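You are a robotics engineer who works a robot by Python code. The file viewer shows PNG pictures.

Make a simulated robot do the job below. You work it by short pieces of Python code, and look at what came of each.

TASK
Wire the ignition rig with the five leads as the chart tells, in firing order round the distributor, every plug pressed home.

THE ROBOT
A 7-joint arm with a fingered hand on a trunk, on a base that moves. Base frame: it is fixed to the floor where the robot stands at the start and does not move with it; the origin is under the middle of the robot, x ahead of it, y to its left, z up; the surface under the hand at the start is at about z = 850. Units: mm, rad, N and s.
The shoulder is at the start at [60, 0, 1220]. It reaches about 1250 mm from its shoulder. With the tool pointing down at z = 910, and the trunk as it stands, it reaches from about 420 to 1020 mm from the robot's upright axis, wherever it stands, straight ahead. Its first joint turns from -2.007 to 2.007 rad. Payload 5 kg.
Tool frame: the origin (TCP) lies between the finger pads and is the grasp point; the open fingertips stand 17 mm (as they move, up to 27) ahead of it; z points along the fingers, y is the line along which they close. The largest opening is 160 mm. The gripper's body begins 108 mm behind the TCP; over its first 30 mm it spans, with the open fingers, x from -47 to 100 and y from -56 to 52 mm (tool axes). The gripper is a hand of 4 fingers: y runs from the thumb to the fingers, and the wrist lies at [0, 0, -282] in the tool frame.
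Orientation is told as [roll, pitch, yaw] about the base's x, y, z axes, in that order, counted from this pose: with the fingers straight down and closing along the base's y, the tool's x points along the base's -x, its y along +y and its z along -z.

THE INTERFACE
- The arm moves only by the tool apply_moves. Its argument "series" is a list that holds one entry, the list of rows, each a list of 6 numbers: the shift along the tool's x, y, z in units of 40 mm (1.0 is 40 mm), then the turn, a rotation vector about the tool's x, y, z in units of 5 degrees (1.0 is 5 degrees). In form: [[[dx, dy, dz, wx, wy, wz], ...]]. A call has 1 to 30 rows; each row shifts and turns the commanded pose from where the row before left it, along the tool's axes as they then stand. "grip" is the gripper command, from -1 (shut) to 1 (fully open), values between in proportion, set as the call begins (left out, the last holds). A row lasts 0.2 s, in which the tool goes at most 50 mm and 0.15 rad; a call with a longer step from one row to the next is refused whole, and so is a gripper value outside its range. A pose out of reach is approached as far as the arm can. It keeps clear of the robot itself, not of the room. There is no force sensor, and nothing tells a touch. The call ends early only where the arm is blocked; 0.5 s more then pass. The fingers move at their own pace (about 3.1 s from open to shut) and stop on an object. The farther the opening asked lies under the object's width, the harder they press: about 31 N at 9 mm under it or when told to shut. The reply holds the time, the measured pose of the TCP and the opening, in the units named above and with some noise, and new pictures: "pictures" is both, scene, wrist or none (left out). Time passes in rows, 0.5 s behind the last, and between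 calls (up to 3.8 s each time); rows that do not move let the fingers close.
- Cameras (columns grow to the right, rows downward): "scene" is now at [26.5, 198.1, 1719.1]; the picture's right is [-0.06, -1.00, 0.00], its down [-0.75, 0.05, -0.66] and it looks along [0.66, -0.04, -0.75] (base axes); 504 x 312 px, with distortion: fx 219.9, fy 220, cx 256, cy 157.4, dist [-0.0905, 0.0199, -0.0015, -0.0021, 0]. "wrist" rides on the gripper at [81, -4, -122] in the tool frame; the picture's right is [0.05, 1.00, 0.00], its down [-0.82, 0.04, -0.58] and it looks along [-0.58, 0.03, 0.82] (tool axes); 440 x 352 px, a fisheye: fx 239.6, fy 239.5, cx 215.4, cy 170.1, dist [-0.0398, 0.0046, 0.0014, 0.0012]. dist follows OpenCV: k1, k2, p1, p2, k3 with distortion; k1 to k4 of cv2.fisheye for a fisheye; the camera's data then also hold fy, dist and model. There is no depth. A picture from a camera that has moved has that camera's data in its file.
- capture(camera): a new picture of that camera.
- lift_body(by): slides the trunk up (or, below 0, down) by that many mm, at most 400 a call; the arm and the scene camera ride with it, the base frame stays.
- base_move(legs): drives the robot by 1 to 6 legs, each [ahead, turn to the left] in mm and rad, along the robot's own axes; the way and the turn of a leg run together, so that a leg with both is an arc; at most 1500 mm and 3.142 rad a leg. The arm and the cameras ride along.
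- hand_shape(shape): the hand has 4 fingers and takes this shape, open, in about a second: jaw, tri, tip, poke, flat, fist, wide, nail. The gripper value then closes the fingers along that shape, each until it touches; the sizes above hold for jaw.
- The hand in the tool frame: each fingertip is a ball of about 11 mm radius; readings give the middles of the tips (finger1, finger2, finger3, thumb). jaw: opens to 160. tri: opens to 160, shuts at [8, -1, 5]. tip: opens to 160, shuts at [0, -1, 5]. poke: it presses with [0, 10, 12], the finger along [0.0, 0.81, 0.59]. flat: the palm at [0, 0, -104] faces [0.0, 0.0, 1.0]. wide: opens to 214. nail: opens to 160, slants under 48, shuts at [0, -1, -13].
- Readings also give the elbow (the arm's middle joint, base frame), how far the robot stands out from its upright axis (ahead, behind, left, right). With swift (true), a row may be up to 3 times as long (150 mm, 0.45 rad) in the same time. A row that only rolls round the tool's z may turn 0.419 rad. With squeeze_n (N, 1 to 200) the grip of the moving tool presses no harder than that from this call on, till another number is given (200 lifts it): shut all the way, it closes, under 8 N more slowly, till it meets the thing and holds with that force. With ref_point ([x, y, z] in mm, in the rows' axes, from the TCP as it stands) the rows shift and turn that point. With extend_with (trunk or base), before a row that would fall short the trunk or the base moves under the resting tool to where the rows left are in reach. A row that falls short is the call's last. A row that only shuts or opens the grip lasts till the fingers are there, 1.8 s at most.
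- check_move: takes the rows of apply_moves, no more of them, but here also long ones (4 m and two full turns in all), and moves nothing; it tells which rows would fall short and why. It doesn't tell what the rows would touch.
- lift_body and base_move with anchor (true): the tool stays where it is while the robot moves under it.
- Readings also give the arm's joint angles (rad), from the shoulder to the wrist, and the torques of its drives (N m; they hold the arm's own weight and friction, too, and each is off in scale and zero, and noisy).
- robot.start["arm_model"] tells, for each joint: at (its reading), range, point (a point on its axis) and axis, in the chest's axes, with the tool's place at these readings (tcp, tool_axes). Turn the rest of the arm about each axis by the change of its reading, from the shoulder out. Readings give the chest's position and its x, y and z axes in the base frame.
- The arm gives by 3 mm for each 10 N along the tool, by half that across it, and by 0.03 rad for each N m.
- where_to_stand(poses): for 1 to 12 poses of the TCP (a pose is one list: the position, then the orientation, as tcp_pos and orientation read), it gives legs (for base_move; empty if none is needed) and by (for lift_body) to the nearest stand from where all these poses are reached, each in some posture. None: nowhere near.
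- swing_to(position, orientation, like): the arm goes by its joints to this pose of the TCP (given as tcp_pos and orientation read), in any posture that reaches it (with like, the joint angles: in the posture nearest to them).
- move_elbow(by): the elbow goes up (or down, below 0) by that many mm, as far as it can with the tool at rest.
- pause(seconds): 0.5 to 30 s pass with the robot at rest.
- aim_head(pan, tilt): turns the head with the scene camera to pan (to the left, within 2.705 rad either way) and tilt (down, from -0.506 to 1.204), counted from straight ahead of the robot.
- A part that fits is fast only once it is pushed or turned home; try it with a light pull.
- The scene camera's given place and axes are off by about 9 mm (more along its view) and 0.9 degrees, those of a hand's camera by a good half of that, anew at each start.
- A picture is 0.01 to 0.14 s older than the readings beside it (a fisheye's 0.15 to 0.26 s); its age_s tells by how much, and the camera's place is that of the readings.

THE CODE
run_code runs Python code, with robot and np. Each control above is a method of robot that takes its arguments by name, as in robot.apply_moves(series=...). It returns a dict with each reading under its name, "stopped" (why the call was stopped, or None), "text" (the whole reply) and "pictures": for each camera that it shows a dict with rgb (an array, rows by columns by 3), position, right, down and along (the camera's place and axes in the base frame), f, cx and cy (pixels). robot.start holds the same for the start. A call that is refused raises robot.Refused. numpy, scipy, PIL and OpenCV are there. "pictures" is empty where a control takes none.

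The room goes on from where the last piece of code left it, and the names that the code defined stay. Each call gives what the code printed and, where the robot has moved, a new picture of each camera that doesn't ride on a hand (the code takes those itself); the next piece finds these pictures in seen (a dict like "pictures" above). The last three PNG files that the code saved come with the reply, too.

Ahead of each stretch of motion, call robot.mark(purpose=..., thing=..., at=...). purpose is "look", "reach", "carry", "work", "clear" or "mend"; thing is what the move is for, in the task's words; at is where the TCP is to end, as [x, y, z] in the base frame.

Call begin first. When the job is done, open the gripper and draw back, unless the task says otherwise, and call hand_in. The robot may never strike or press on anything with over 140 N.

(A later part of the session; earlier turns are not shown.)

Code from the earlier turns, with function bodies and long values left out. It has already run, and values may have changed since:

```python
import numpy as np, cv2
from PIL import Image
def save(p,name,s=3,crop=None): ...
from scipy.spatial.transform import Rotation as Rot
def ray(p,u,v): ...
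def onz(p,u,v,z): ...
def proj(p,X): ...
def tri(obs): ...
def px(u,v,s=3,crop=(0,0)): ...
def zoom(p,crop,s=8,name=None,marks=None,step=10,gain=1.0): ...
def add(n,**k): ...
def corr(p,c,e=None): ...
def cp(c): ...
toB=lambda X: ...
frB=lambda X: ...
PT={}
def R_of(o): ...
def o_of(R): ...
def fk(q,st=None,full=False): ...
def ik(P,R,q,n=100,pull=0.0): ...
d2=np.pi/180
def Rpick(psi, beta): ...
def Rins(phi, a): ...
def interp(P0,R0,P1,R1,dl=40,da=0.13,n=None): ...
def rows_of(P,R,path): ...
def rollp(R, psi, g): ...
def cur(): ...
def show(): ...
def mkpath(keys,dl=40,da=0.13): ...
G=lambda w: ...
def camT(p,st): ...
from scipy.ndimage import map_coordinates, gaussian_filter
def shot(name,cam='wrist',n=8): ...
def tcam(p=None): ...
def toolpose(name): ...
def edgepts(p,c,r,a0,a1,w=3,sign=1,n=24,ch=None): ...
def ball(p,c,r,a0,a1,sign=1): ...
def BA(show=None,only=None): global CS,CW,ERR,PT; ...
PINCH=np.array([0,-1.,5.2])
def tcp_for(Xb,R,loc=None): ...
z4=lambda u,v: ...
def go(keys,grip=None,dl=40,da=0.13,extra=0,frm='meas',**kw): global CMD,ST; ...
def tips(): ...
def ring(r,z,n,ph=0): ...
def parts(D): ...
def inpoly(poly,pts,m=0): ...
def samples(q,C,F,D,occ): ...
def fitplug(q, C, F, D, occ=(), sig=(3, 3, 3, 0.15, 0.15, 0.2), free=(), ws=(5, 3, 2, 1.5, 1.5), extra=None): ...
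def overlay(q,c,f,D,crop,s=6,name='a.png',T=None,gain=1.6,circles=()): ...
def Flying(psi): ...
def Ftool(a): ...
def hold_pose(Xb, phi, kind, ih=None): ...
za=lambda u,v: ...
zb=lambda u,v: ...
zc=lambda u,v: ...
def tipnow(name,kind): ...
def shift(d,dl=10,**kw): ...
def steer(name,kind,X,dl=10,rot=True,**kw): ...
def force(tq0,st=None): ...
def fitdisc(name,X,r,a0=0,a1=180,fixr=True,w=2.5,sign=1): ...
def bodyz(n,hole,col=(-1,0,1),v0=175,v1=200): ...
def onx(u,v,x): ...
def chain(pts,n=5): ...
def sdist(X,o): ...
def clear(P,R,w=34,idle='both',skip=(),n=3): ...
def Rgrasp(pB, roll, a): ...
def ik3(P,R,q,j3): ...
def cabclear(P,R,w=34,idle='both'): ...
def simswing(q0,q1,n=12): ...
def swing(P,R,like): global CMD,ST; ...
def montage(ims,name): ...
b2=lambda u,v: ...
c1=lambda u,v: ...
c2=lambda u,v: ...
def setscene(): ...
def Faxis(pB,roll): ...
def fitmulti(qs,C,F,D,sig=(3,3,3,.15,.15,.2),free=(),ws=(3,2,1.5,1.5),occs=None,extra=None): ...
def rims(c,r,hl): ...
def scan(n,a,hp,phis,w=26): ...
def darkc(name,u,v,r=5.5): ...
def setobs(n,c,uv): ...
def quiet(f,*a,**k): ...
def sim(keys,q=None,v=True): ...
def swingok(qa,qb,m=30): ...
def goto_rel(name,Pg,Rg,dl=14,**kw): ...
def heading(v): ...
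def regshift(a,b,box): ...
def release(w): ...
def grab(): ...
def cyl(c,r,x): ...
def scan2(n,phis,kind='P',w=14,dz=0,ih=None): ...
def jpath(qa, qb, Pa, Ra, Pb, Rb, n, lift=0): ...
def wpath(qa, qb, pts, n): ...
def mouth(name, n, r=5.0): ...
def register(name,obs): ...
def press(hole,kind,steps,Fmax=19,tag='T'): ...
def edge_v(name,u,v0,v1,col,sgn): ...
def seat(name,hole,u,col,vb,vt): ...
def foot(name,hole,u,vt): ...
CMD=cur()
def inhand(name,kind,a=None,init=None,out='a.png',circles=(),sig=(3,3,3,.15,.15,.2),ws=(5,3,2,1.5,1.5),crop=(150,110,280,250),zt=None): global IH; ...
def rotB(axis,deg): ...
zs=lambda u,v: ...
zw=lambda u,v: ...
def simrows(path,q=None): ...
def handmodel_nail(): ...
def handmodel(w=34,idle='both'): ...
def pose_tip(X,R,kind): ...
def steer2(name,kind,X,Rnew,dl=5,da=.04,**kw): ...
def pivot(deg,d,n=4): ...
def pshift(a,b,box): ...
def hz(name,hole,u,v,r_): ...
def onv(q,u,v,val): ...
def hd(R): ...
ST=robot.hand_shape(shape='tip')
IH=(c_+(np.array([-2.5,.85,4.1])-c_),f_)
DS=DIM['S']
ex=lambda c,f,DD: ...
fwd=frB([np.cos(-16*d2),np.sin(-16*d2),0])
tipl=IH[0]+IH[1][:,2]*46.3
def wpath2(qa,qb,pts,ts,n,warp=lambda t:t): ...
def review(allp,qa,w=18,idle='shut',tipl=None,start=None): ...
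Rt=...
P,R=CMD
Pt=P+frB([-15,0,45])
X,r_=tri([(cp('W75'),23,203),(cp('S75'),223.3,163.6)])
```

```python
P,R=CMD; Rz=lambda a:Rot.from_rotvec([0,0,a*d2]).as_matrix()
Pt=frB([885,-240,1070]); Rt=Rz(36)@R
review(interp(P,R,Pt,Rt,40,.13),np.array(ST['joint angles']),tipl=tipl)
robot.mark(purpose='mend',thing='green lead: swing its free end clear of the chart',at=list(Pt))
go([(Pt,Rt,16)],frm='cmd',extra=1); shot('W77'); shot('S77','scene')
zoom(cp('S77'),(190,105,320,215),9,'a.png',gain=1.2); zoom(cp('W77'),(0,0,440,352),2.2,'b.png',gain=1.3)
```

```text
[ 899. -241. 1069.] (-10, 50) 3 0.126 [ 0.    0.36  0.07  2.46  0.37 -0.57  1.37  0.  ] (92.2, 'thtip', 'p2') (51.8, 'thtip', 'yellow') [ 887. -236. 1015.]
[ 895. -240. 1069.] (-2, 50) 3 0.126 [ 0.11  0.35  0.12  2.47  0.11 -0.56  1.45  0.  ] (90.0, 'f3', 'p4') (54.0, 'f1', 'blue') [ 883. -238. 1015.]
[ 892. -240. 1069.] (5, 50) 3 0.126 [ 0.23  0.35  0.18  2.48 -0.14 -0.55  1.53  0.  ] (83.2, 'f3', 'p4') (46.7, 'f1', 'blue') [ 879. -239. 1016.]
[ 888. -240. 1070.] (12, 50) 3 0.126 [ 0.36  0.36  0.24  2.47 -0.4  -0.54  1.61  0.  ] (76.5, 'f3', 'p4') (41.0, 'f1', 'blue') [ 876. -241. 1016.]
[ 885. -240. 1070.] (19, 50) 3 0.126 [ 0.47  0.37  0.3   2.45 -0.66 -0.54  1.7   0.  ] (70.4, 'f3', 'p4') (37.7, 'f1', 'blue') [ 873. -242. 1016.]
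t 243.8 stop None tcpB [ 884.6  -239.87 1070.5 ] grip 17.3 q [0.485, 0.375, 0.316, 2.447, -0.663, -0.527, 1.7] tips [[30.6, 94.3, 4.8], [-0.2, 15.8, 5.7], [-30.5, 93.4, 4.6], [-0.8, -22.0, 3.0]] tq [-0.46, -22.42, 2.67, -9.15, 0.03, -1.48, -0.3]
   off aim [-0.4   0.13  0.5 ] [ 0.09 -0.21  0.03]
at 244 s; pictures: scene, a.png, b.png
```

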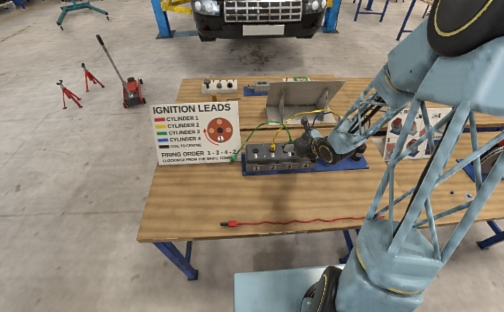

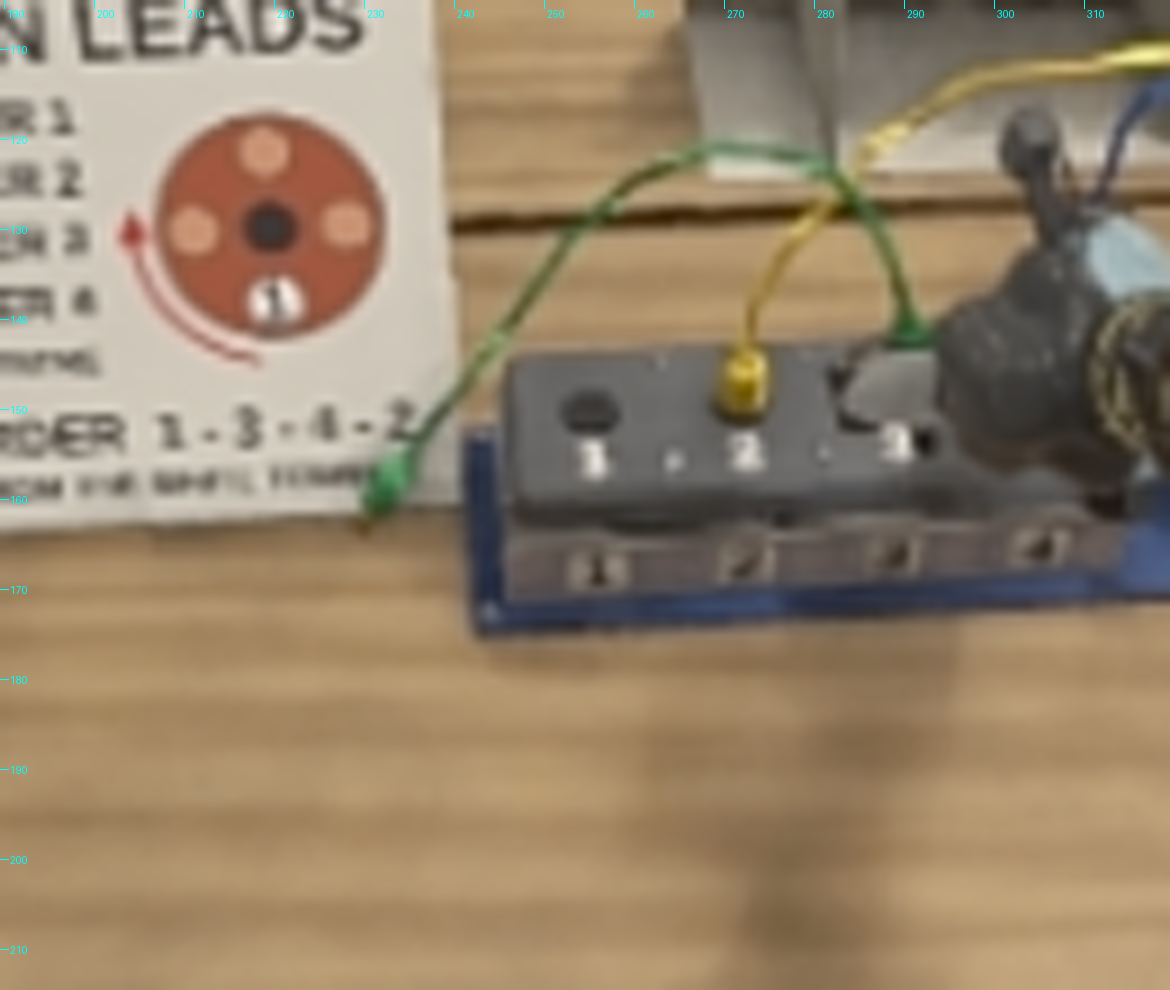

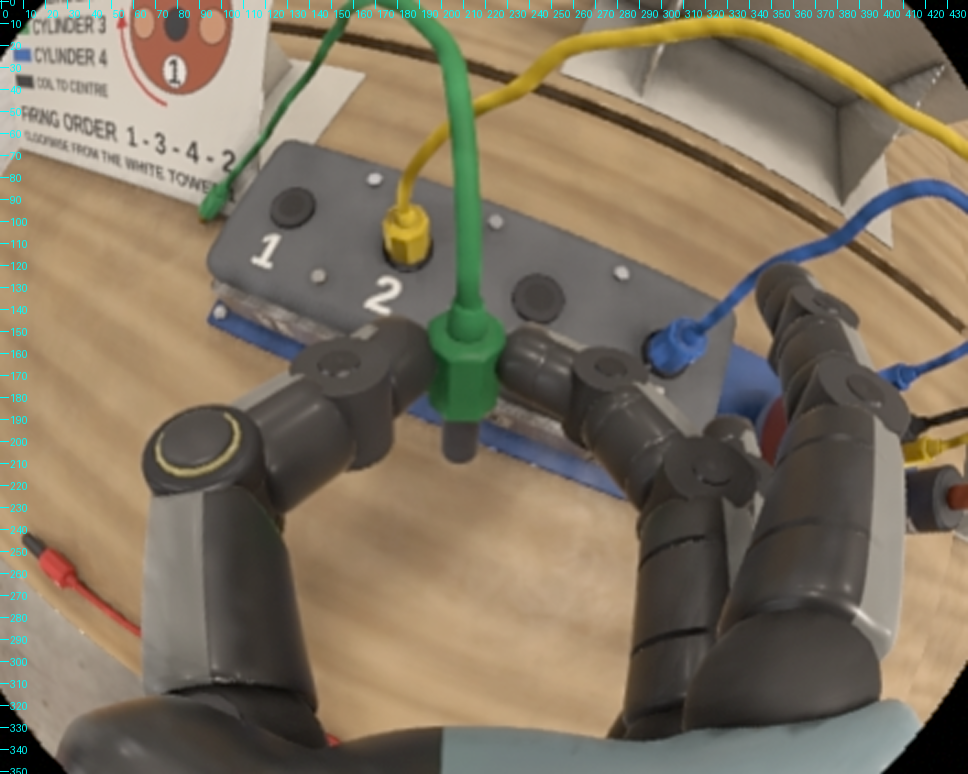

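```python
P,R=CMD; Pt=frB([872,-240,1118])
review(interp(P,R,Pt,R,25,.13),np.array(ST['joint angles']),tipl=tipl)
robot.mark(purpose='mend',thing='green lead: swing its free end clear of the chart',at=list(Pt))
go([(Pt,R,17)],frm='cmd',extra=1); shot('W78'); shot('S78','scene')
zoom(cp('S78'),(190,100,320,210),9,'a.png',gain=1.2); zoom(cp('W78'),(0,0,440,352),2.2,'b.png',gain=1.3)
```

```text
[ 879. -240. 1094.] (19, 50) 25 0.0 [ 0.52  0.31  0.35  2.46 -0.72 -0.5   1.77  0.  ] (92.9, 'f3', 'p4') (32.3, 'f1', 'yellow') [ 866. -242. 1040.]
[ 872. -240. 1118.] (19, 50) 25 0.0 [ 0.56  0.25  0.39  2.46 -0.81 -0.46  1.88  0.  ] (116.3, 'f3', 'p4') (34.2, 'f1', 'yellow') [ 860. -242. 1064.]
t 245.4 stop None tcpB [ 872.79 -240.04 1118.7 ] grip 17.2 q [0.571, 0.248, 0.394, 2.461, -0.82, -0.454, 1.89] tips [[30.6, 94.3, 4.8], [-0.2, 15.8, 5.7], [-30.5, 93.4, 4.6], [0.1, -22.1, 3.6]] tq [-0.36, -19.2, 1.36, -11.89, 0.17, -1.3, -0.14]
   off aim [ 0.79 -0.04  0.7 ] [ 0.22 -0.21  0.06]
at 245 s; pictures: scene, a.png, b.png
```

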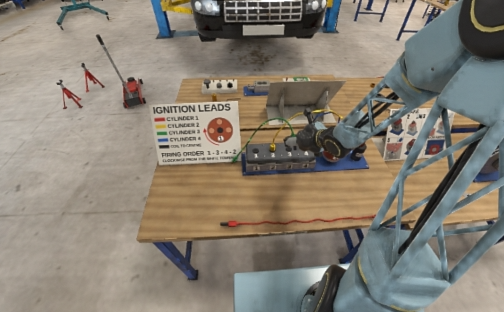

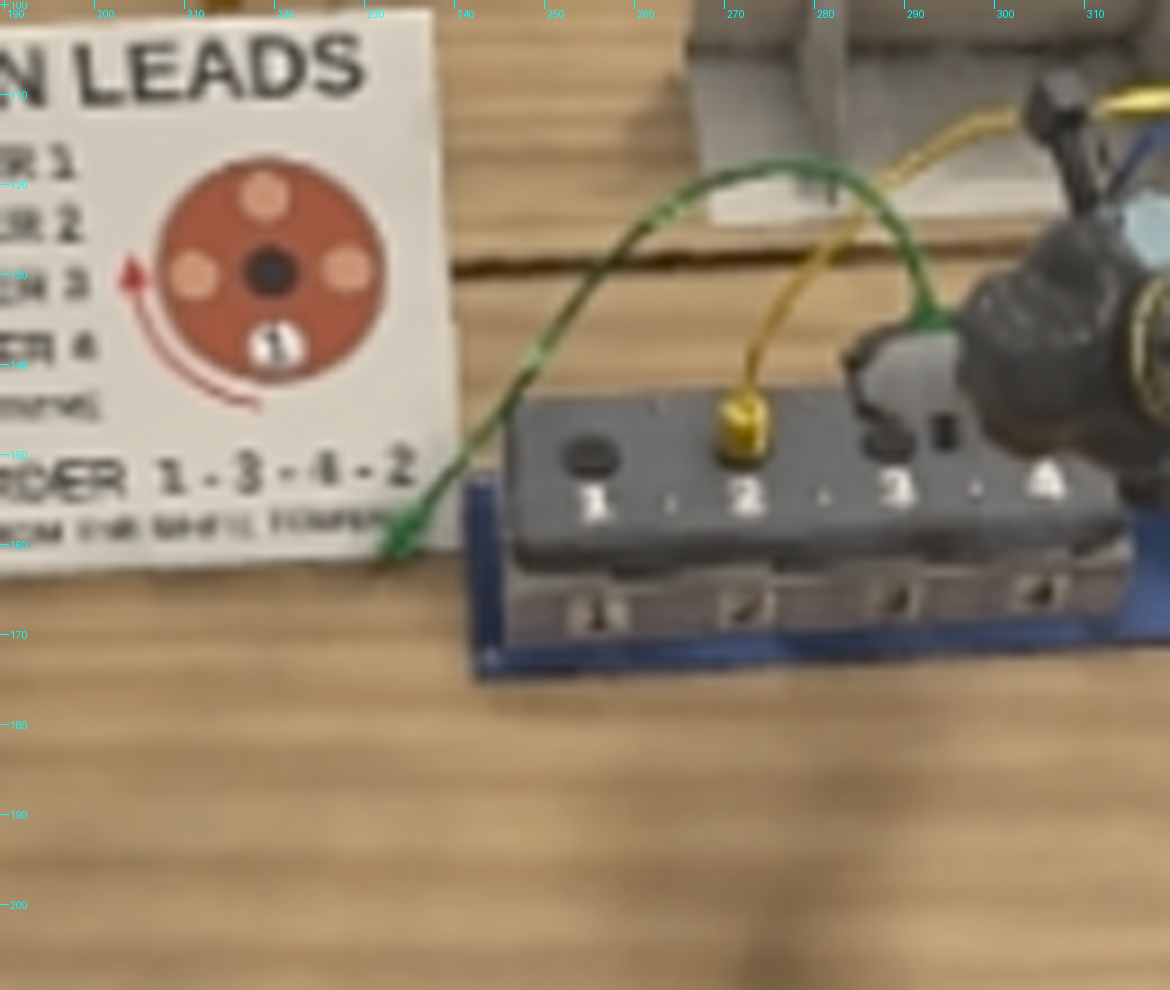

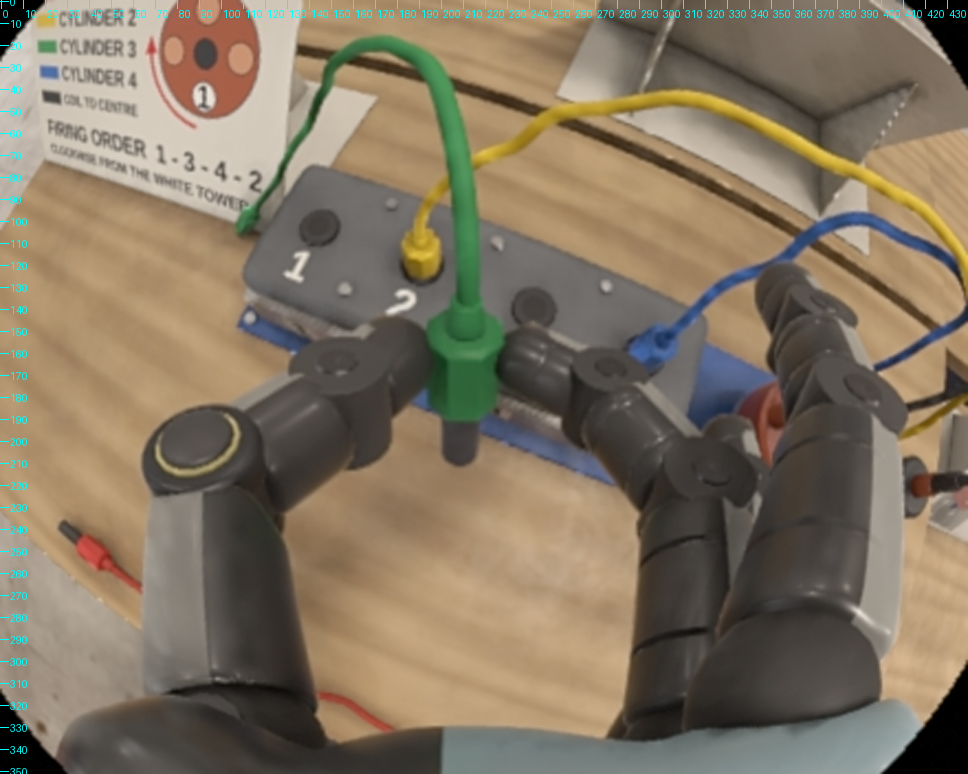

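```python
shot('W78',n=16); shot('S78','scene',n=16)
a=zoom(cp('W77'),(75,65,125,115),12,None,gain=1.2); b=zoom(cp('W78'),(92,75,142,125),12,None,gain=1.2)
im=Image.new('RGB',(a.width*2,a.height)); im.paste(a,(0,0)); im.paste(b,(a.width,0)); im.save('a.png')
def greenmask(p):
    im=p['rgb'].astype(float); return (im[:,:,1]-np.maximum(im[:,:,0],im[:,:,2]))
def trace(nw,ns,wp,score=greenmask,tr=(60,520)):
    q=cp(nw); s=cp(ns); g=gaussian_filter(score(s),.7); out=[]
    for uv in wp:
        o_,d_=ray(q,*uv); ts=np.arange(*tr,1.); X=o_+ts[:,None]*d_; U=proj(s,X); v=map_coordinates(g,[U[:,1],U[:,0]],order=1)
        pk=[k for k in range(1,len(v)-1) if v[k]>v[k-1] and v[k]>=v[k+1] and v[k]>-12]; pk=sorted(pk,key=lambda k:-v[k])[:3]
        print(uv,[(toB(X[k]).round().tolist(),round(v[k])) for k in pk])
trace('W78','S78',[(211,110),(208,70),(200,40),(188,24),(172,19),(155,28),(146,42),(138,60),(128,77),(119,91),(112,101)])
print(); trace('W76','S76',[(210,110),(203,80),(185,47),(165,33),(140,30),(115,36),(92,47),(72,75),(60,110),(53,150),(48,186)])
```

```text
(211, 110) [([896.0, -227.0, 1146.0], 6), ([1065.0, -169.0, 818.0], -1), ([991.0, -194.0, 962.0], -10)]
(208, 70) [([914.0, -218.0, 1156.0], 6), ([873.0, -234.0, 1213.0], -10), ([878.0, -232.0, 1206.0], -10)]
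(200, 40) [([934.0, -204.0, 1157.0], 12), ([1123.0, -118.0, 953.0], -10), ([1132.0, -114.0, 944.0], -10)]
(188, 24) [([949.0, -188.0, 1154.0], 17), ([1029.0, -145.0, 1077.0], -2)]
(172, 19) [([937.0, -184.0, 1167.0], 13)]
(155, 28) [([914.0, -188.0, 1180.0], 17), ([982.0, -134.0, 1107.0], 7), ([986.0, -131.0, 1103.0], 6)]
(146, 42) [([896.0, -195.0, 1188.0], 12), ([1116.0, -0.0, 916.0], -8), ([996.0, -106.0, 1064.0], -10)]
(138, 60) [([883.0, -200.0, 1192.0], 6), ([1076.0, -2.0, 901.0], -8), ([1005.0, -75.0, 1008.0], -12)]
(128, 77) [([873.0, -203.0, 1196.0], 5), ([996.0, -50.0, 967.0], -6), ([993.0, -55.0, 973.0], -6)]
(119, 91) [([1007.0, 8.0, 879.0], 11), ([865.0, -205.0, 1198.0], 6), ([996.0, -8.0, 903.0], 6)]
(112, 101) [([984.0, 12.0, 874.0], 33), ([981.0, 8.0, 881.0], 32), ([860.0, -206.0, 1201.0], 5)]

(210, 110) [([926.0, -243.0, 1101.0], 4), ([943.0, -248.0, 1068.0], 3), ([1059.0, -282.0, 848.0], 0)]
(203, 80) [([982.0, -252.0, 1050.0], 4), ([1020.0, -260.0, 995.0], 3), ([918.0, -237.0, 1141.0], 3)]
(185, 47) [([976.0, -238.0, 1100.0], 2), ([996.0, -240.0, 1079.0], 2)]
(165, 33) [([976.0, -227.0, 1115.0], 7), ([923.0, -226.0, 1162.0], 3)]
(140, 30) [([1011.0, -210.0, 1093.0], 25)]
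(115, 36) [([970.0, -200.0, 1127.0], 26)]
(92, 47) [([946.0, -195.0, 1145.0], 24), ([1020.0, -167.0, 1082.0], 5)]
(72, 75) [([1041.0, -124.0, 1036.0], -12)]
(60, 110) [([1038.0, -81.0, 987.0], -8), ([1032.0, -86.0, 994.0], -8), ([1144.0, 9.0, 847.0], -9)]
(53, 150) [([1029.0, -17.0, 905.0], 0), ([1006.0, -46.0, 949.0], -4), ([1003.0, -50.0, 954.0], -4)]
(48, 186) [([983.0, 19.0, 874.0], 42), ([986.0, 24.0, 866.0], 41), ([941.0, -71.0, 998.0], -1)]
at 245 s; pictures: a.png
```

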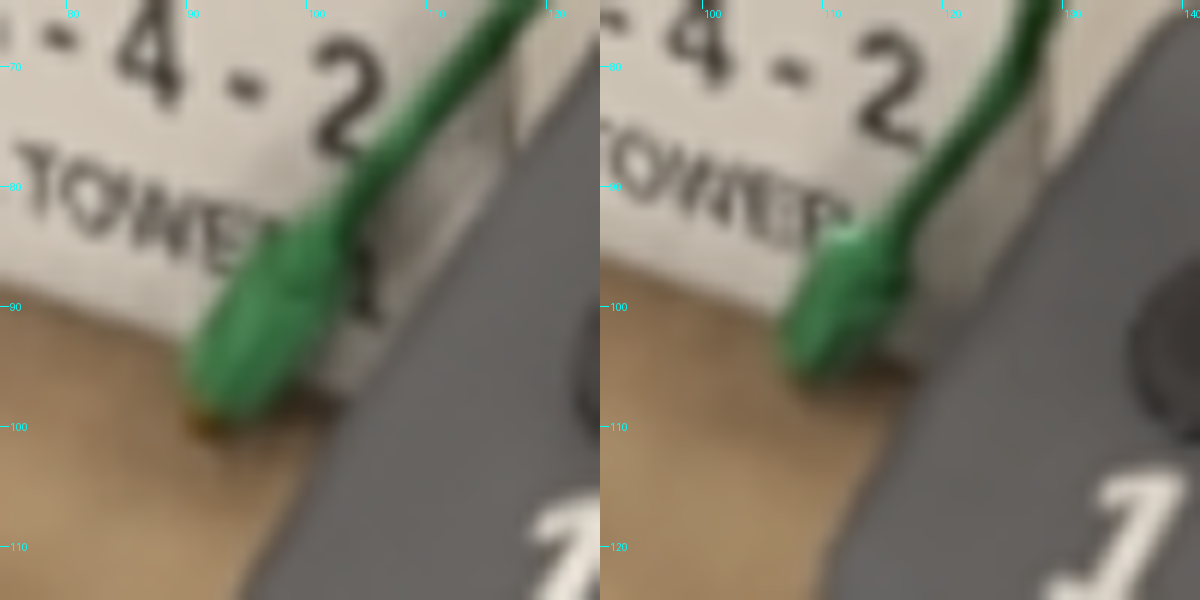

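```python
inhand('W78','S',init=IH,sig=(1.5,1.5,1.5,.1,.1,.2),ws=(3,2,1.5,1.5))
P3,R3=hold_pose(toB(PT['h3'])+[0,0,6],-16,'S')
P,R=CMD
def Rmix(Ra,Rb,t): return Rot.from_rotvec(Rot.from_matrix(Rb@Ra.T).as_rotvec()*t).as_matrix()@Ra
keys=[(frB([885,-240,1045]),Rmix(R,R3,.3),28),(P3-fwd*38+[0,0,10],Rmix(R,R3,.92),25),(P3,R3,15)]
tipl=IH[0]+IH[1][:,2]*46.3
pp=[];a,b=P,R
for k in keys: pp+=interp(a,b,k[0],k[1],k[2],.13); a,b=k[:2]
review(pp,np.array(ST['joint angles']),tipl=tipl);
```

```text
in hand: centre [-4.58 -2.37  9.62] a 77.8 side 0.2 pinch in plug [ 3.38 -1.31 -5.4 ] tip [-49.73  -2.19  19.41] res 0.11 | tipB [ 856.04 -244.64 1068.55] axisB [-0.43 -0.18 -0.88]
[ 876. -240. 1094.] (15, 53) 25 0.079 [ 0.47  0.31  0.32  2.5  -0.53 -0.58  1.64  0.  ] (97.3, 'f3', 'p4') (39.3, 'f1', 'yellow') [ 862. -243. 1042.]
[ 881. -240. 1069.] (11, 56) 25 0.079 [ 0.39  0.39  0.27  2.53 -0.34 -0.72  1.5   0.  ] (80.6, 'f3', 'p4') (51.0, 'f1', 'blue') [ 869. -242. 1017.]
[ 885. -240. 1045.] (8, 58) 25 0.079 [ 0.34  0.49  0.24  2.54 -0.21 -0.87  1.42  0.  ] (67.6, 'f3', 'p4') (47.1, 'f1', 'blue') [ 876. -242.  992.]
[ 895. -241. 1037.] (2, 63) 13 0.122 [ 0.27  0.56  0.24  2.54 -0.05 -1.04  1.38  0.  ] (62.1, 'f3', 'block') (45.8, 'f1', 'blue') [ 890. -241.  984.]
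[ 905. -241. 1029.] (-3, 67) 13 0.122 [ 0.22  0.64  0.24  2.53  0.09 -1.2   1.37  0.  ] (52.8, 'f3', 'block') (45.6, 'f1', 'blue') [ 904. -241.  976.]
[ 915. -242. 1021.] (-8, 71) 13 0.122 [ 0.17  0.72  0.26  2.5   0.21 -1.34  1.38  0.  ] (42.9, 'f3', 'block') (45.6, 'f1', 'blue') [ 918. -242.  968.]
[ 925. -243. 1014.] (-13, 76) 13 0.122 [ 0.13  0.8   0.28  2.46  0.33 -1.48  1.4   0.  ] (32.3, 'f3', 'block') (39.1, 'thtip', 'yellow') [ 932. -243.  961.]
[ 937. -246. 1010.] (-14, 76) 13 0.021 [ 0.13  0.82  0.28  2.43  0.34 -1.48  1.4   0.  ] (26.0, 'f3', 'block') (32.2, 'th', 'yellow') [ 945. -246.  957.]
[ 950. -250. 1007.] (-15, 77) 13 0.021 [ 0.13  0.84  0.28  2.4   0.35 -1.48  1.4   0.  ] (21.9, 'f3', 'block') (25.5, 'th', 'yellow') [ 958. -250.  954.]
[ 962. -253. 1004.] (-16, 78) 13 0.021 [ 0.13  0.85  0.27  2.36  0.36 -1.48  1.4   0.  ] (17.3, 'f3', 'p4') (17.0, 'th', 'yellow') [ 970. -253.  951.]
at 245 s; pictures: a.png
```

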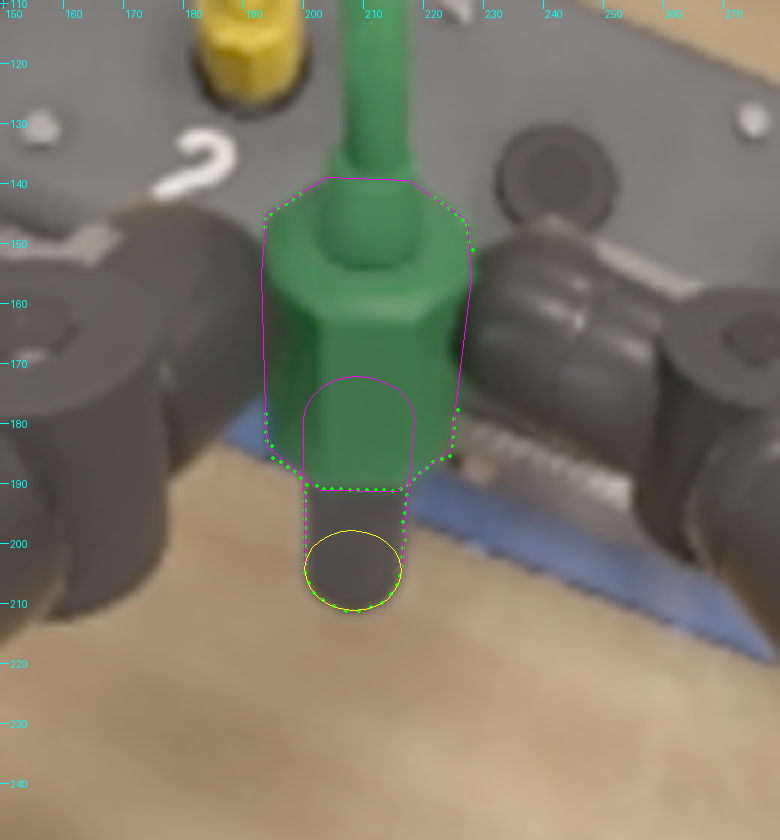

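```python
robot.mark(purpose='carry',thing='green lead spark plug to cylinder 3',at=list(P3))
go(keys,frm='cmd'); shot('W79'); shot('S79','scene'); TQ0=ST['joint torques']
inhand('W79','S',init=IH,sig=(1.5,1.5,1.5,.1,.1,.2),ws=(4,3,2,1.5,1.5),circles=[(PT['h3'],15)])
zoom(cp('W79'),(0,0,440,352),2.2,'b.png',gain=1.3); zoom(cp('S79'),(190,100,320,210),8,'c.png',gain=1.2)
```

```text
t 247.9 stop None tcpB [ 961.67 -254.06 1004.5 ] grip 17.1 q [0.117, 0.853, 0.257, 2.36, 0.361, -1.478, 1.41] tips [[29.8, 92.8, 5.7], [-0.2, 15.8, 5.7], [-29.7, 93.5, 4.7], [0.1, -22.1, 3.6]] tq [0.21, -30.82, 2.21, -3.53, -0.38, -1.88, -0.2]
   off aim [-0.06 -0.72  0.85] [-0.03  0.28 -0.  ]
in hand: centre [-4.56 -2.52 10.26] a 78.8 side 0.3 pinch in plug [ 4.1  -1.51 -5.45] tip [-49.88  -2.27  19.23] res 0.18 | tipB [ 970.26 -253.87  951.18] axisB [-0.02  0.   -1.  ]
at 248 s; pictures: scene, a.png, b.png, c.png
```

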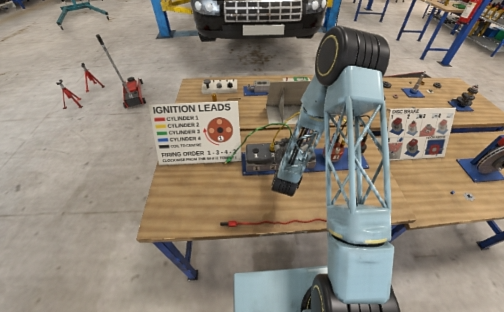

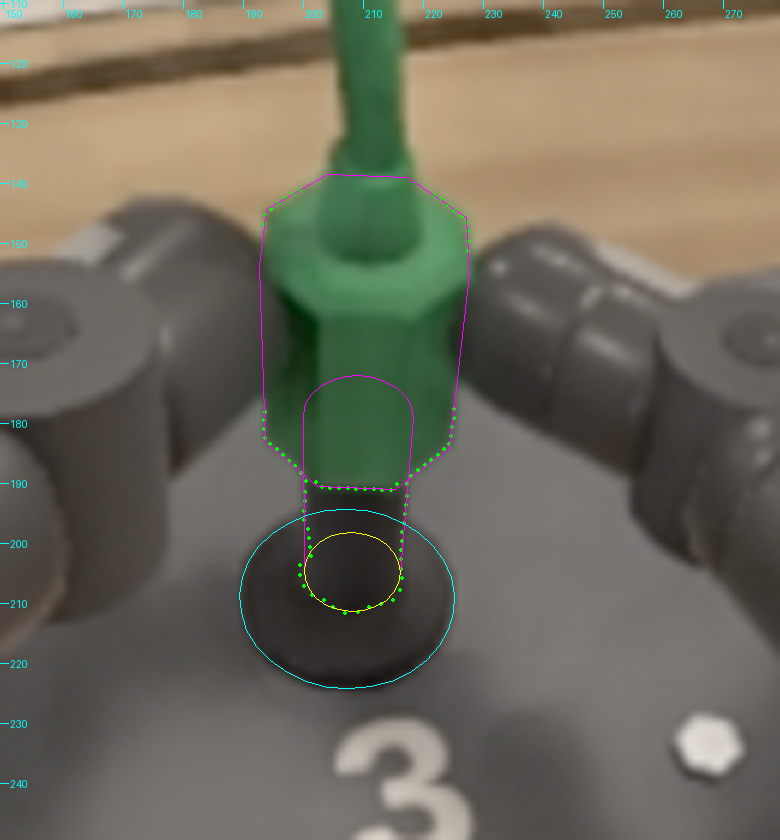

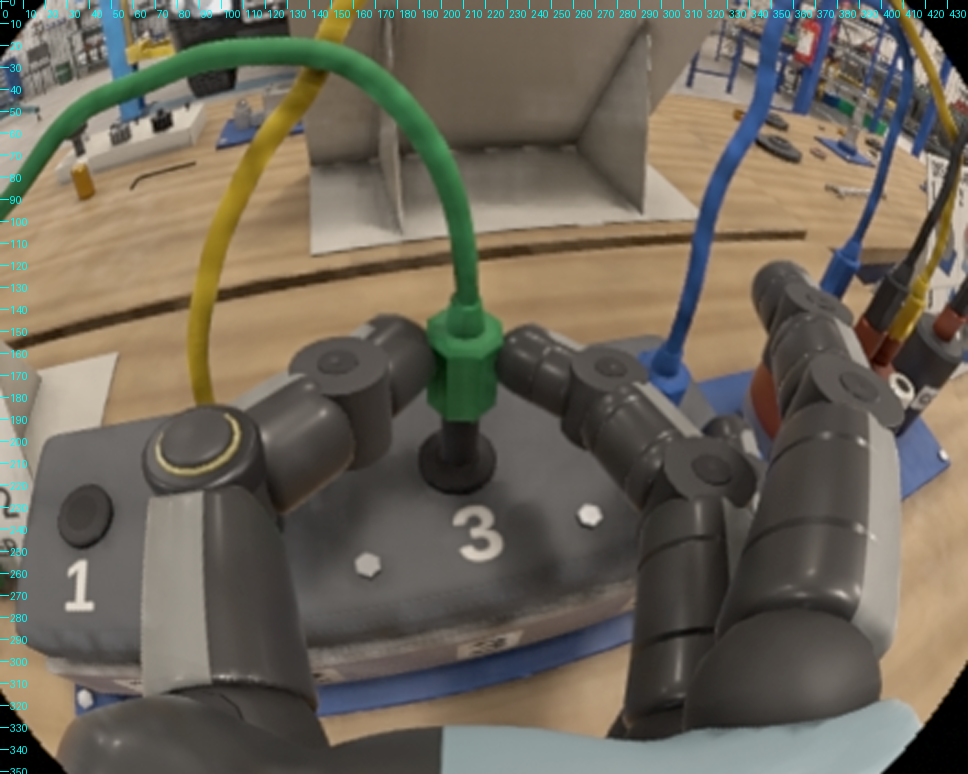

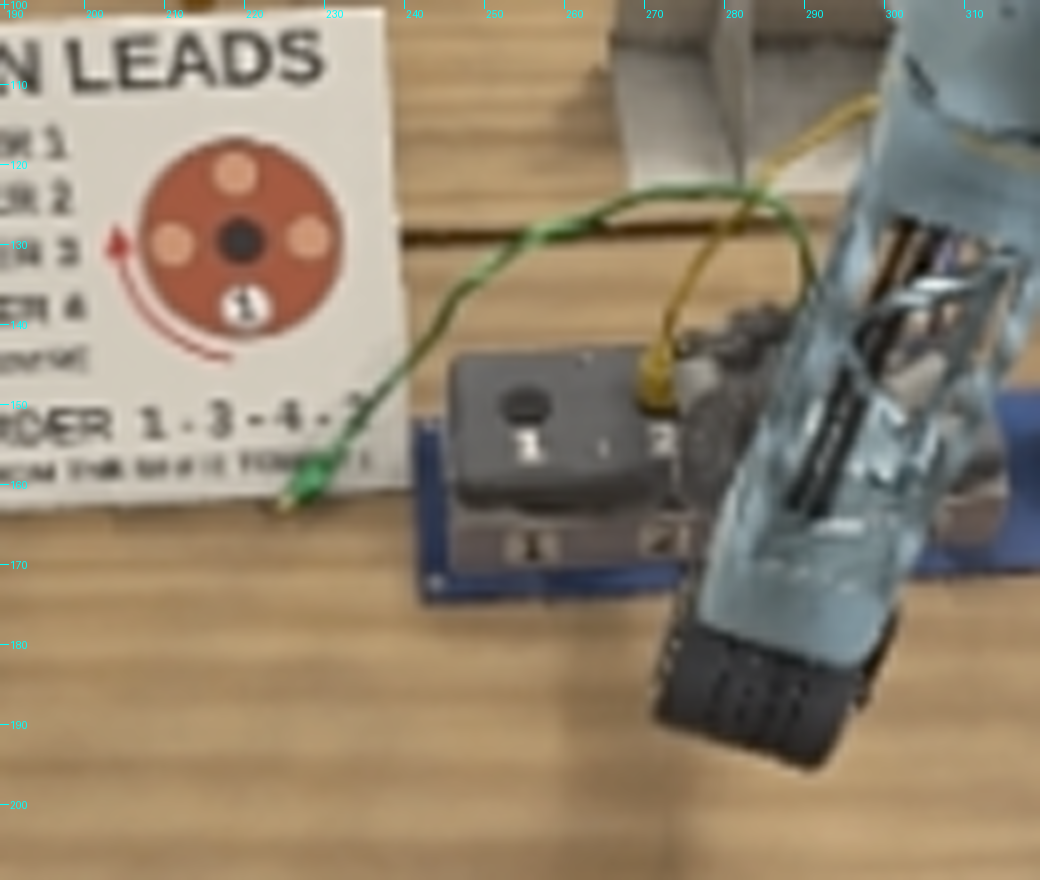

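```python
cc,r_,e=fitdisc('W79',PT['h3']-[0,0,1],15.1,-30,210); print(toB(cc),e,toB(PT['h3']))
tgt=cc+[0,0,1-3.0]
robot.mark(purpose='work',thing='green spark plug into cylinder 3',at=list(CMD[0]-[0,0,20]))
steer('W79','S',tgt,dl=5); shot('W80'); print(force(TQ0)); t,ax=tipnow('W80','S'); print(toB(t),toB(ax))
inhand('W80','S',init=IH,sig=(1,1,1,.03,.03,.2),ws=(2,1.5,1.5),circles=[(cc,15)])
```

```text
[ 970.87 -253.35  943.94] 0.2500630339937553 [ 970.49 -253.36  944.94]
t 249.2 stop None tcpB [ 961.23 -253.09  993.9 ] grip 17.1 q [0.113, 0.883, 0.253, 2.353, 0.353, -1.511, 1.419] tips [[30.8, 93.4, 5.4], [-0.2, 15.8, 5.7], [-30.3, 93.9, 4.7], [0.1, -22.1, 3.6]] tq [-0.06, -30.66, 2.62, -3.93, -0.42, -1.89, -0.22]
   off aim [-0.28 -0.33 -0.37] [ 0.06  0.04 -0.  ]
[-0.65 -0.27  0.11]
[ 970.85 -253.73  942.27] [-0.  0. -1.]
in hand: centre [-4.04 -2.5   8.75] a 75.6 side 0.7 pinch in plug [ 2.41 -1.58 -4.78] tip [-48.77  -1.91  20.27] res 0.18 | tipB [ 971.94 -254.42  943.15] axisB [ 0.05 -0.02 -1.  ]
at 249 s; pictures: scene, a.png
```

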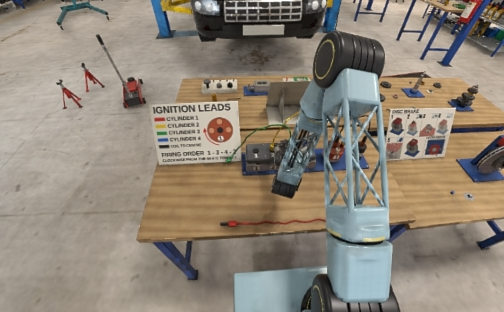

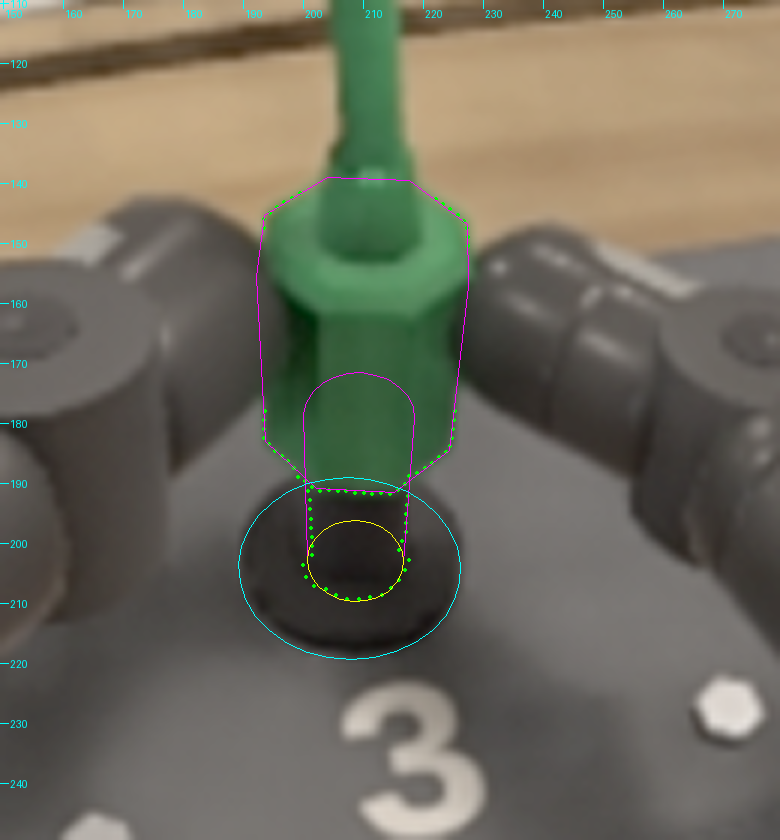

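```python
IH=(np.array([-4.4,-2.5,9.9]),Rot.from_rotvec([0,0,0]).as_matrix()@Ftool(78.5)); TQ0=ST['joint torques']
for i,dz in enumerate([7,6,3]):
    quiet(shift,[0,0,-dz],dl=5); shot('T%d'%i,n=6); F=force(TQ0); P,R=toolpose('T%d'%i)
    f3=(P+R@np.array(ST['fingertips'][2]))[2]-10.7
    print(i,round(CMD[0][2],1),toB(P),'depth',round(944.9-tipnow('T%d'%i,'S')[0][2],1),F,'f3 bottom',round(f3,1))
    if F[2]>17 or f3<945.5: break
shot('W81'); zoom(cp('W81'),(150,110,360,260),5,'a.png',gain=1.6)
```

```text
0 987.3 [ 961.48 -252.34  990.8 ] depth 6.5 [0.12 0.38 6.32] f3 bottom 948.8
1 981.3 [ 961.94 -253.26  985.17] depth 12.2 [-0.04 -0.29  6.94] f3 bottom 943.5
at 251 s; pictures: scene, a.png
```

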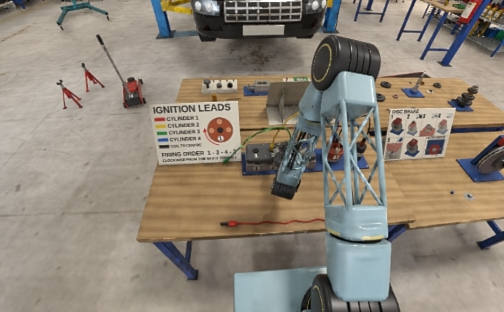

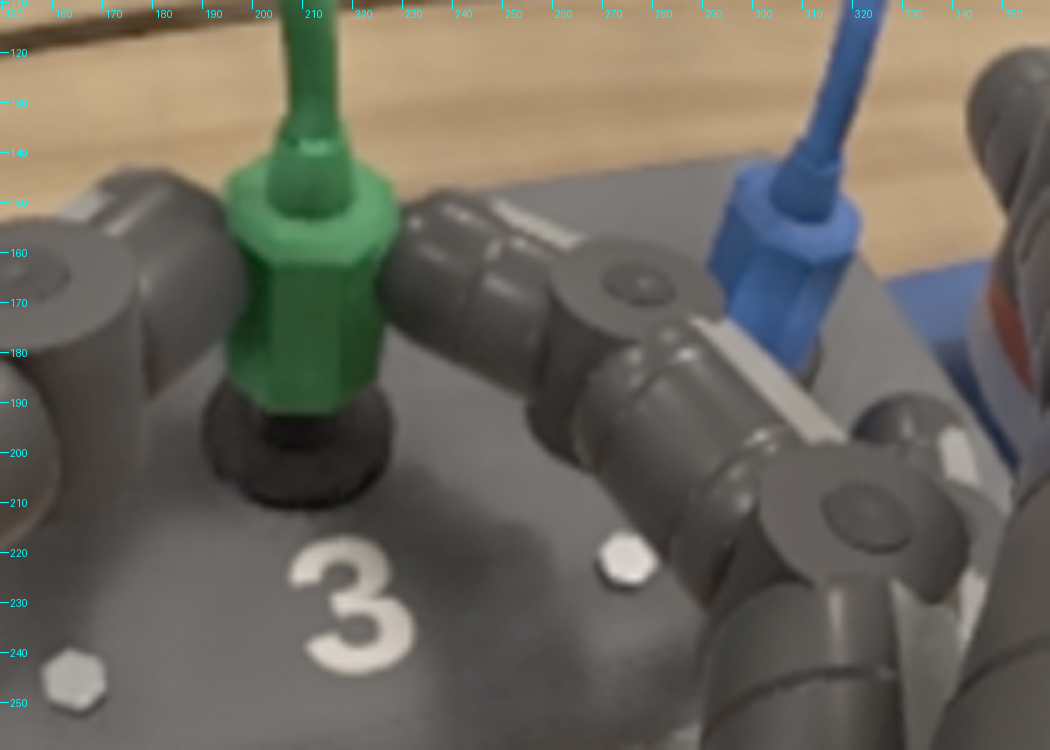

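```python
Rn=Rins(-16,63); Xn=np.r_[cc[:2],992.9+9.0]; Pn=Xn-Rn@PINCH
for dz in (0,-16.5): print(clear(Pn+[0,0,dz],Rn,11,n=3),cabclear(Pn+[0,0,dz],Rn,11))
robot.mark(purpose='reach',thing='neck of the green spark plug, to press it home',at=list(Pn))
P,R=CMD; go([(P+[0,0,4],R)],grip=G(27),frm='cmd',extra=1); shot('W82'); print(ST['fingertips'])
zoom(cp('W82'),(150,110,280,240),7,'a.png',gain=1.6)
```

```text
[(19.5, 'f3', 'p4'), (20.7, 'f3', 'block'), (27.1, 'th', 'p2')] (8.5, 'f1', 'blue')
[(4.2, 'f3', 'block'), (16.2, 'th', 'p2'), (17.1, 'f1', 'p4')] (9.0, 'f1', 'blue')
t 252.2 stop None tcpB [ 962.66 -254.28  985.4 ] grip 22.4 q [0.112, 0.906, 0.25, 2.344, 0.347, -1.524, 1.422] tips [[30.0, 93.7, 3.9], [-0.1, 17.6, 6.1], [-30.3, 93.9, 4.7], [0.3, -24.6, 2.6]] tq [1.26, -31.2, 1.91, -3.78, -0.4, -1.88, -0.12]
   off aim [ 1.15 -1.53  0.13] [-0.11  0.1  -0.02]
[[30.0, 93.7, 3.9], [-0.1, 17.6, 6.1], [-30.3, 93.9, 4.7], [0.3, -24.6, 2.6]]
at 252 s; pictures: scene, a.png
```

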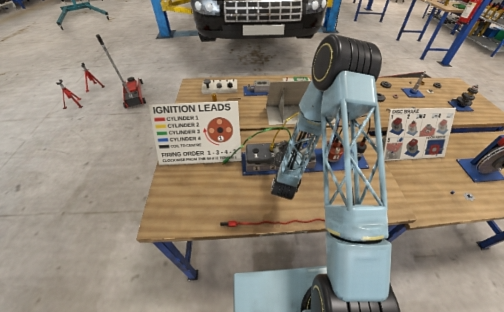

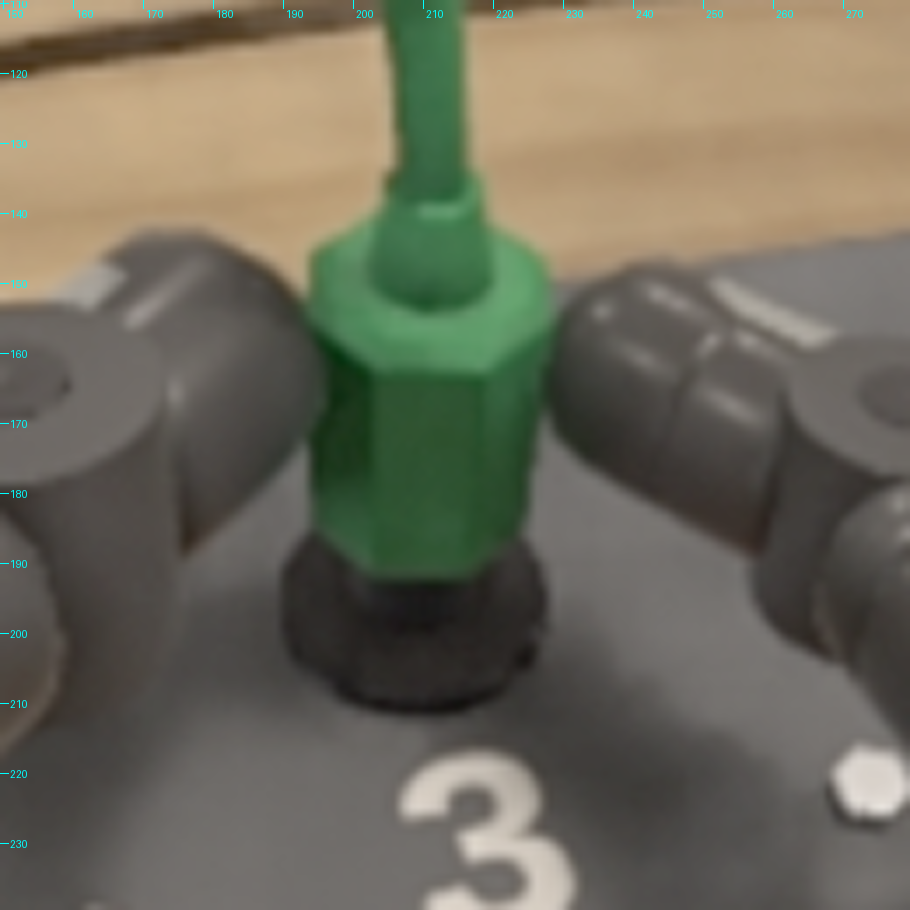

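```python
Pm,Rm=toolpose('W82'); P,R=CMD
go([(P,R),(P+(Pn-Pm),Rn@Rm.T@R,7)],frm='cmd',da=.1); shot('W83')
P,R=toolpose('W83')
C0=np.r_[cc[:2],978.9]; F0=R@Ftool(63)
ex=lambda c,f,DD:np.r_[(c[:2]-cc[:2])/1.0,f[:2,2]/.03]
c,f,DD,T,e=fitmulti([cp('W83')],C0,F0,DS,extra=ex,ws=(3,2,1.5)); print(toB(c),toB(f[:,2]),e,'pinch in plug',f.T@(P+R@PINCH-c))
overlay(cp('W83'),c,f,DS,(150,110,280,240),7,'a.png',T[0])
```

```text
t 253.5 stop None tcpB [ 967.37 -252.12 1004.4 ] grip 26.5 q [0.166, 0.696, 0.304, 2.344, 0.456, -1.059, 1.312] tips [[29.9, 124.6, -14.1], [-0.2, 23.2, 6.1], [-29.1, 123.4, -13.8], [0.0, -26.4, 3.7]] tq [1.0, -29.11, 2.32, -6.53, -0.55, -1.69, -0.28]
   off aim [1.69 0.2  0.31] [ 0.08 -0.16 -0.29]
[ 969.78 -251.58  979.66] [-0.04  0.01 -1.  ] 0.10508769944061466 pinch in plug [ -0.7   -0.79 -23.16]
at 253 s; pictures: scene, a.png
```

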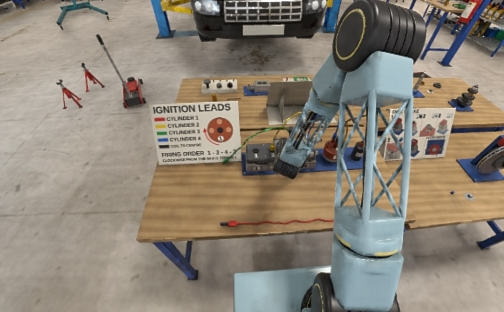

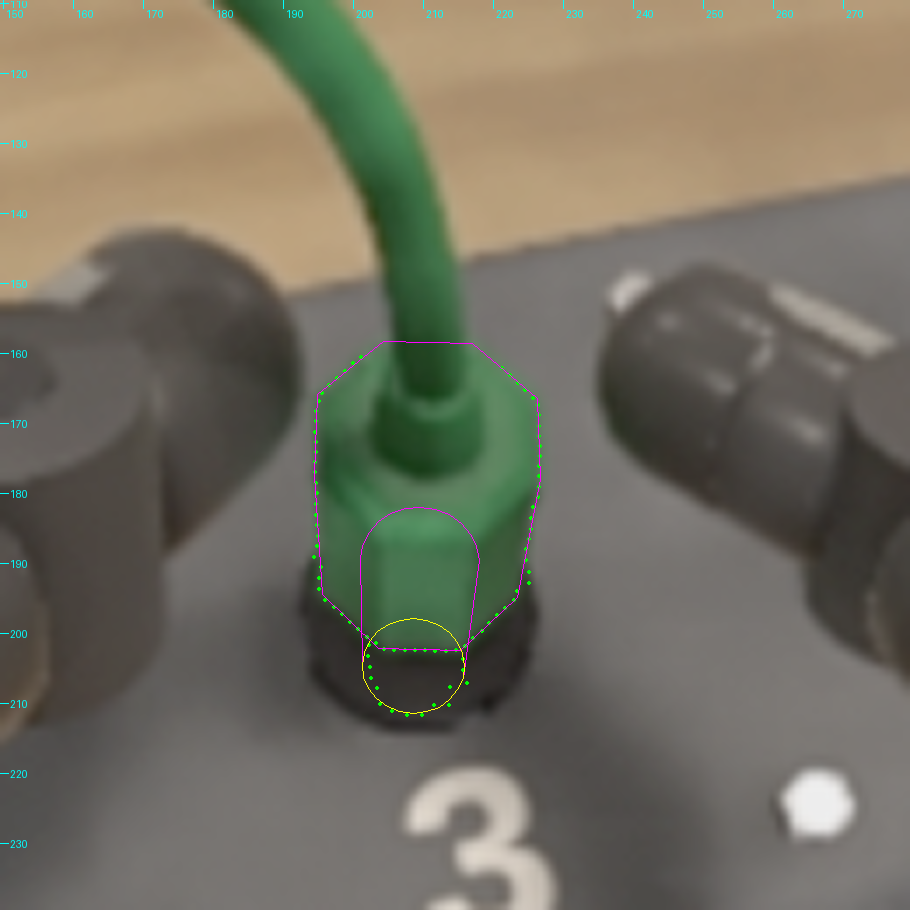

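```python
grab(); go([],extra=1,frm='cmd') if ST['fingertips'][0][1]>105 else None
shot('W84'); TQ0=ST['joint torques']; zoom(cp('W84'),(150,110,280,240),7,'a.png',gain=1.6)
P,R=toolpose('W83'); IH=(R.T@(c-P),R.T@f)
```

```text
t 255.2 stop None tcpB [ 965.51 -253.81 1004.6 ] grip 3.8 q [0.166, 0.695, 0.302, 2.344, 0.454, -1.056, 1.312] tips [[29.9, 112.1, -4.3], [0.6, 10.9, 5.7], [-29.5, 112.8, -6.1], [-0.1, -15.0, 4.3]] tq [-0.29, -30.22, 2.81, -6.25, -0.5, -1.69, -0.09]
   off aim [-0.16 -1.49  0.51] [ 0.08 -0.16 -0.29]
t 255.9 stop None tcpB [ 965.47 -253.9  1004.7 ] grip 3.7 q [0.166, 0.695, 0.302, 2.346, 0.454, -1.056, 1.312] tips [[29.9, 108.0, -0.8], [0.6, 10.9, 5.7], [-29.8, 98.4, 3.0], [-0.3, -16.0, 3.6]] tq [0.38, -28.89, 2.32, -6.91, -0.54, -1.59, -0.09]
   off aim [-0.2  -1.58  0.61] [ 0.08 -0.16 -0.29]
at 256 s; pictures: scene, a.png
```

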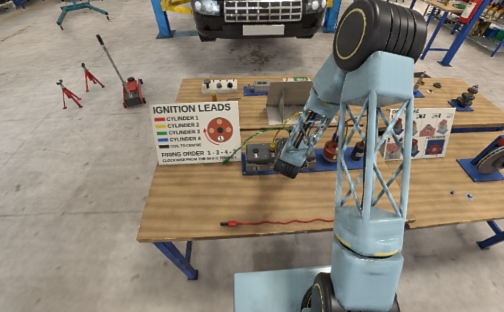

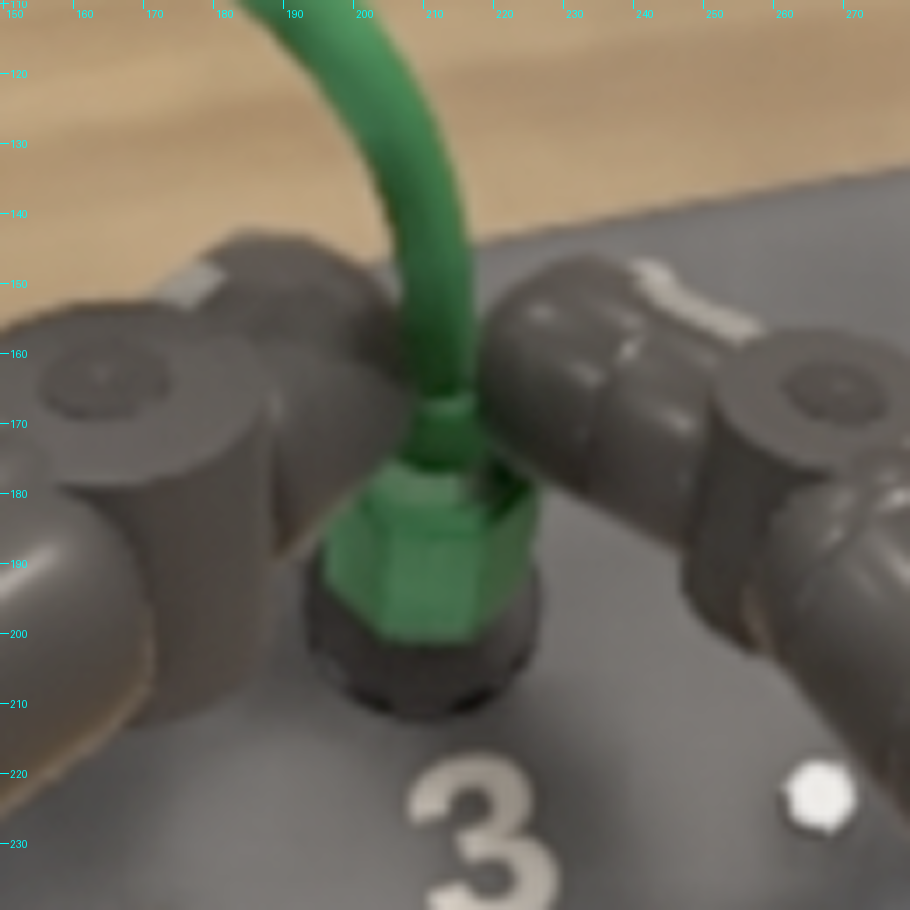

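```python
robot.mark(purpose='work',thing='green spark plug home in cylinder 3',at=list(CMD[0]-[0,0,17]))
n=press('h3','S',[8,6,6,4,3,2],Fmax=19)
shot('W85',n=12); print(force(TQ0), toB(cur()[0]), toB(CMD[0]),ST['fingertips'],ST['grip_width'])
zoom(cp('W85'),(150,110,360,260),5,'a.png',gain=1.6)
```

```text
0 cmd 996.1 depth 13.7 F [ 4.54 -0.35  9.82] None
1 cmd 990.1 depth 20.0 F [ 5.  -0.7 10. ] None
2 cmd 984.1 depth 25.2 F [ 5.06 -0.67 10.15] None
3 cmd 980.1 depth 28.7 F [ 2.56 -0.03 14.86] None
4 cmd 977.1 depth 29.6 F [ 5.06 -0.37 20.34] None
[ 5.06 -0.37 20.34] [ 967.63 -252.02  986.7 ] [ 965.67 -252.32  977.09] [[29.9, 108.0, -0.8], [0.6, 10.9, 5.7], [-29.7, 94.6, 5.6], [-0.2, -15.1, 3.3]] 3.9
at 259 s; pictures: scene, a.png
```

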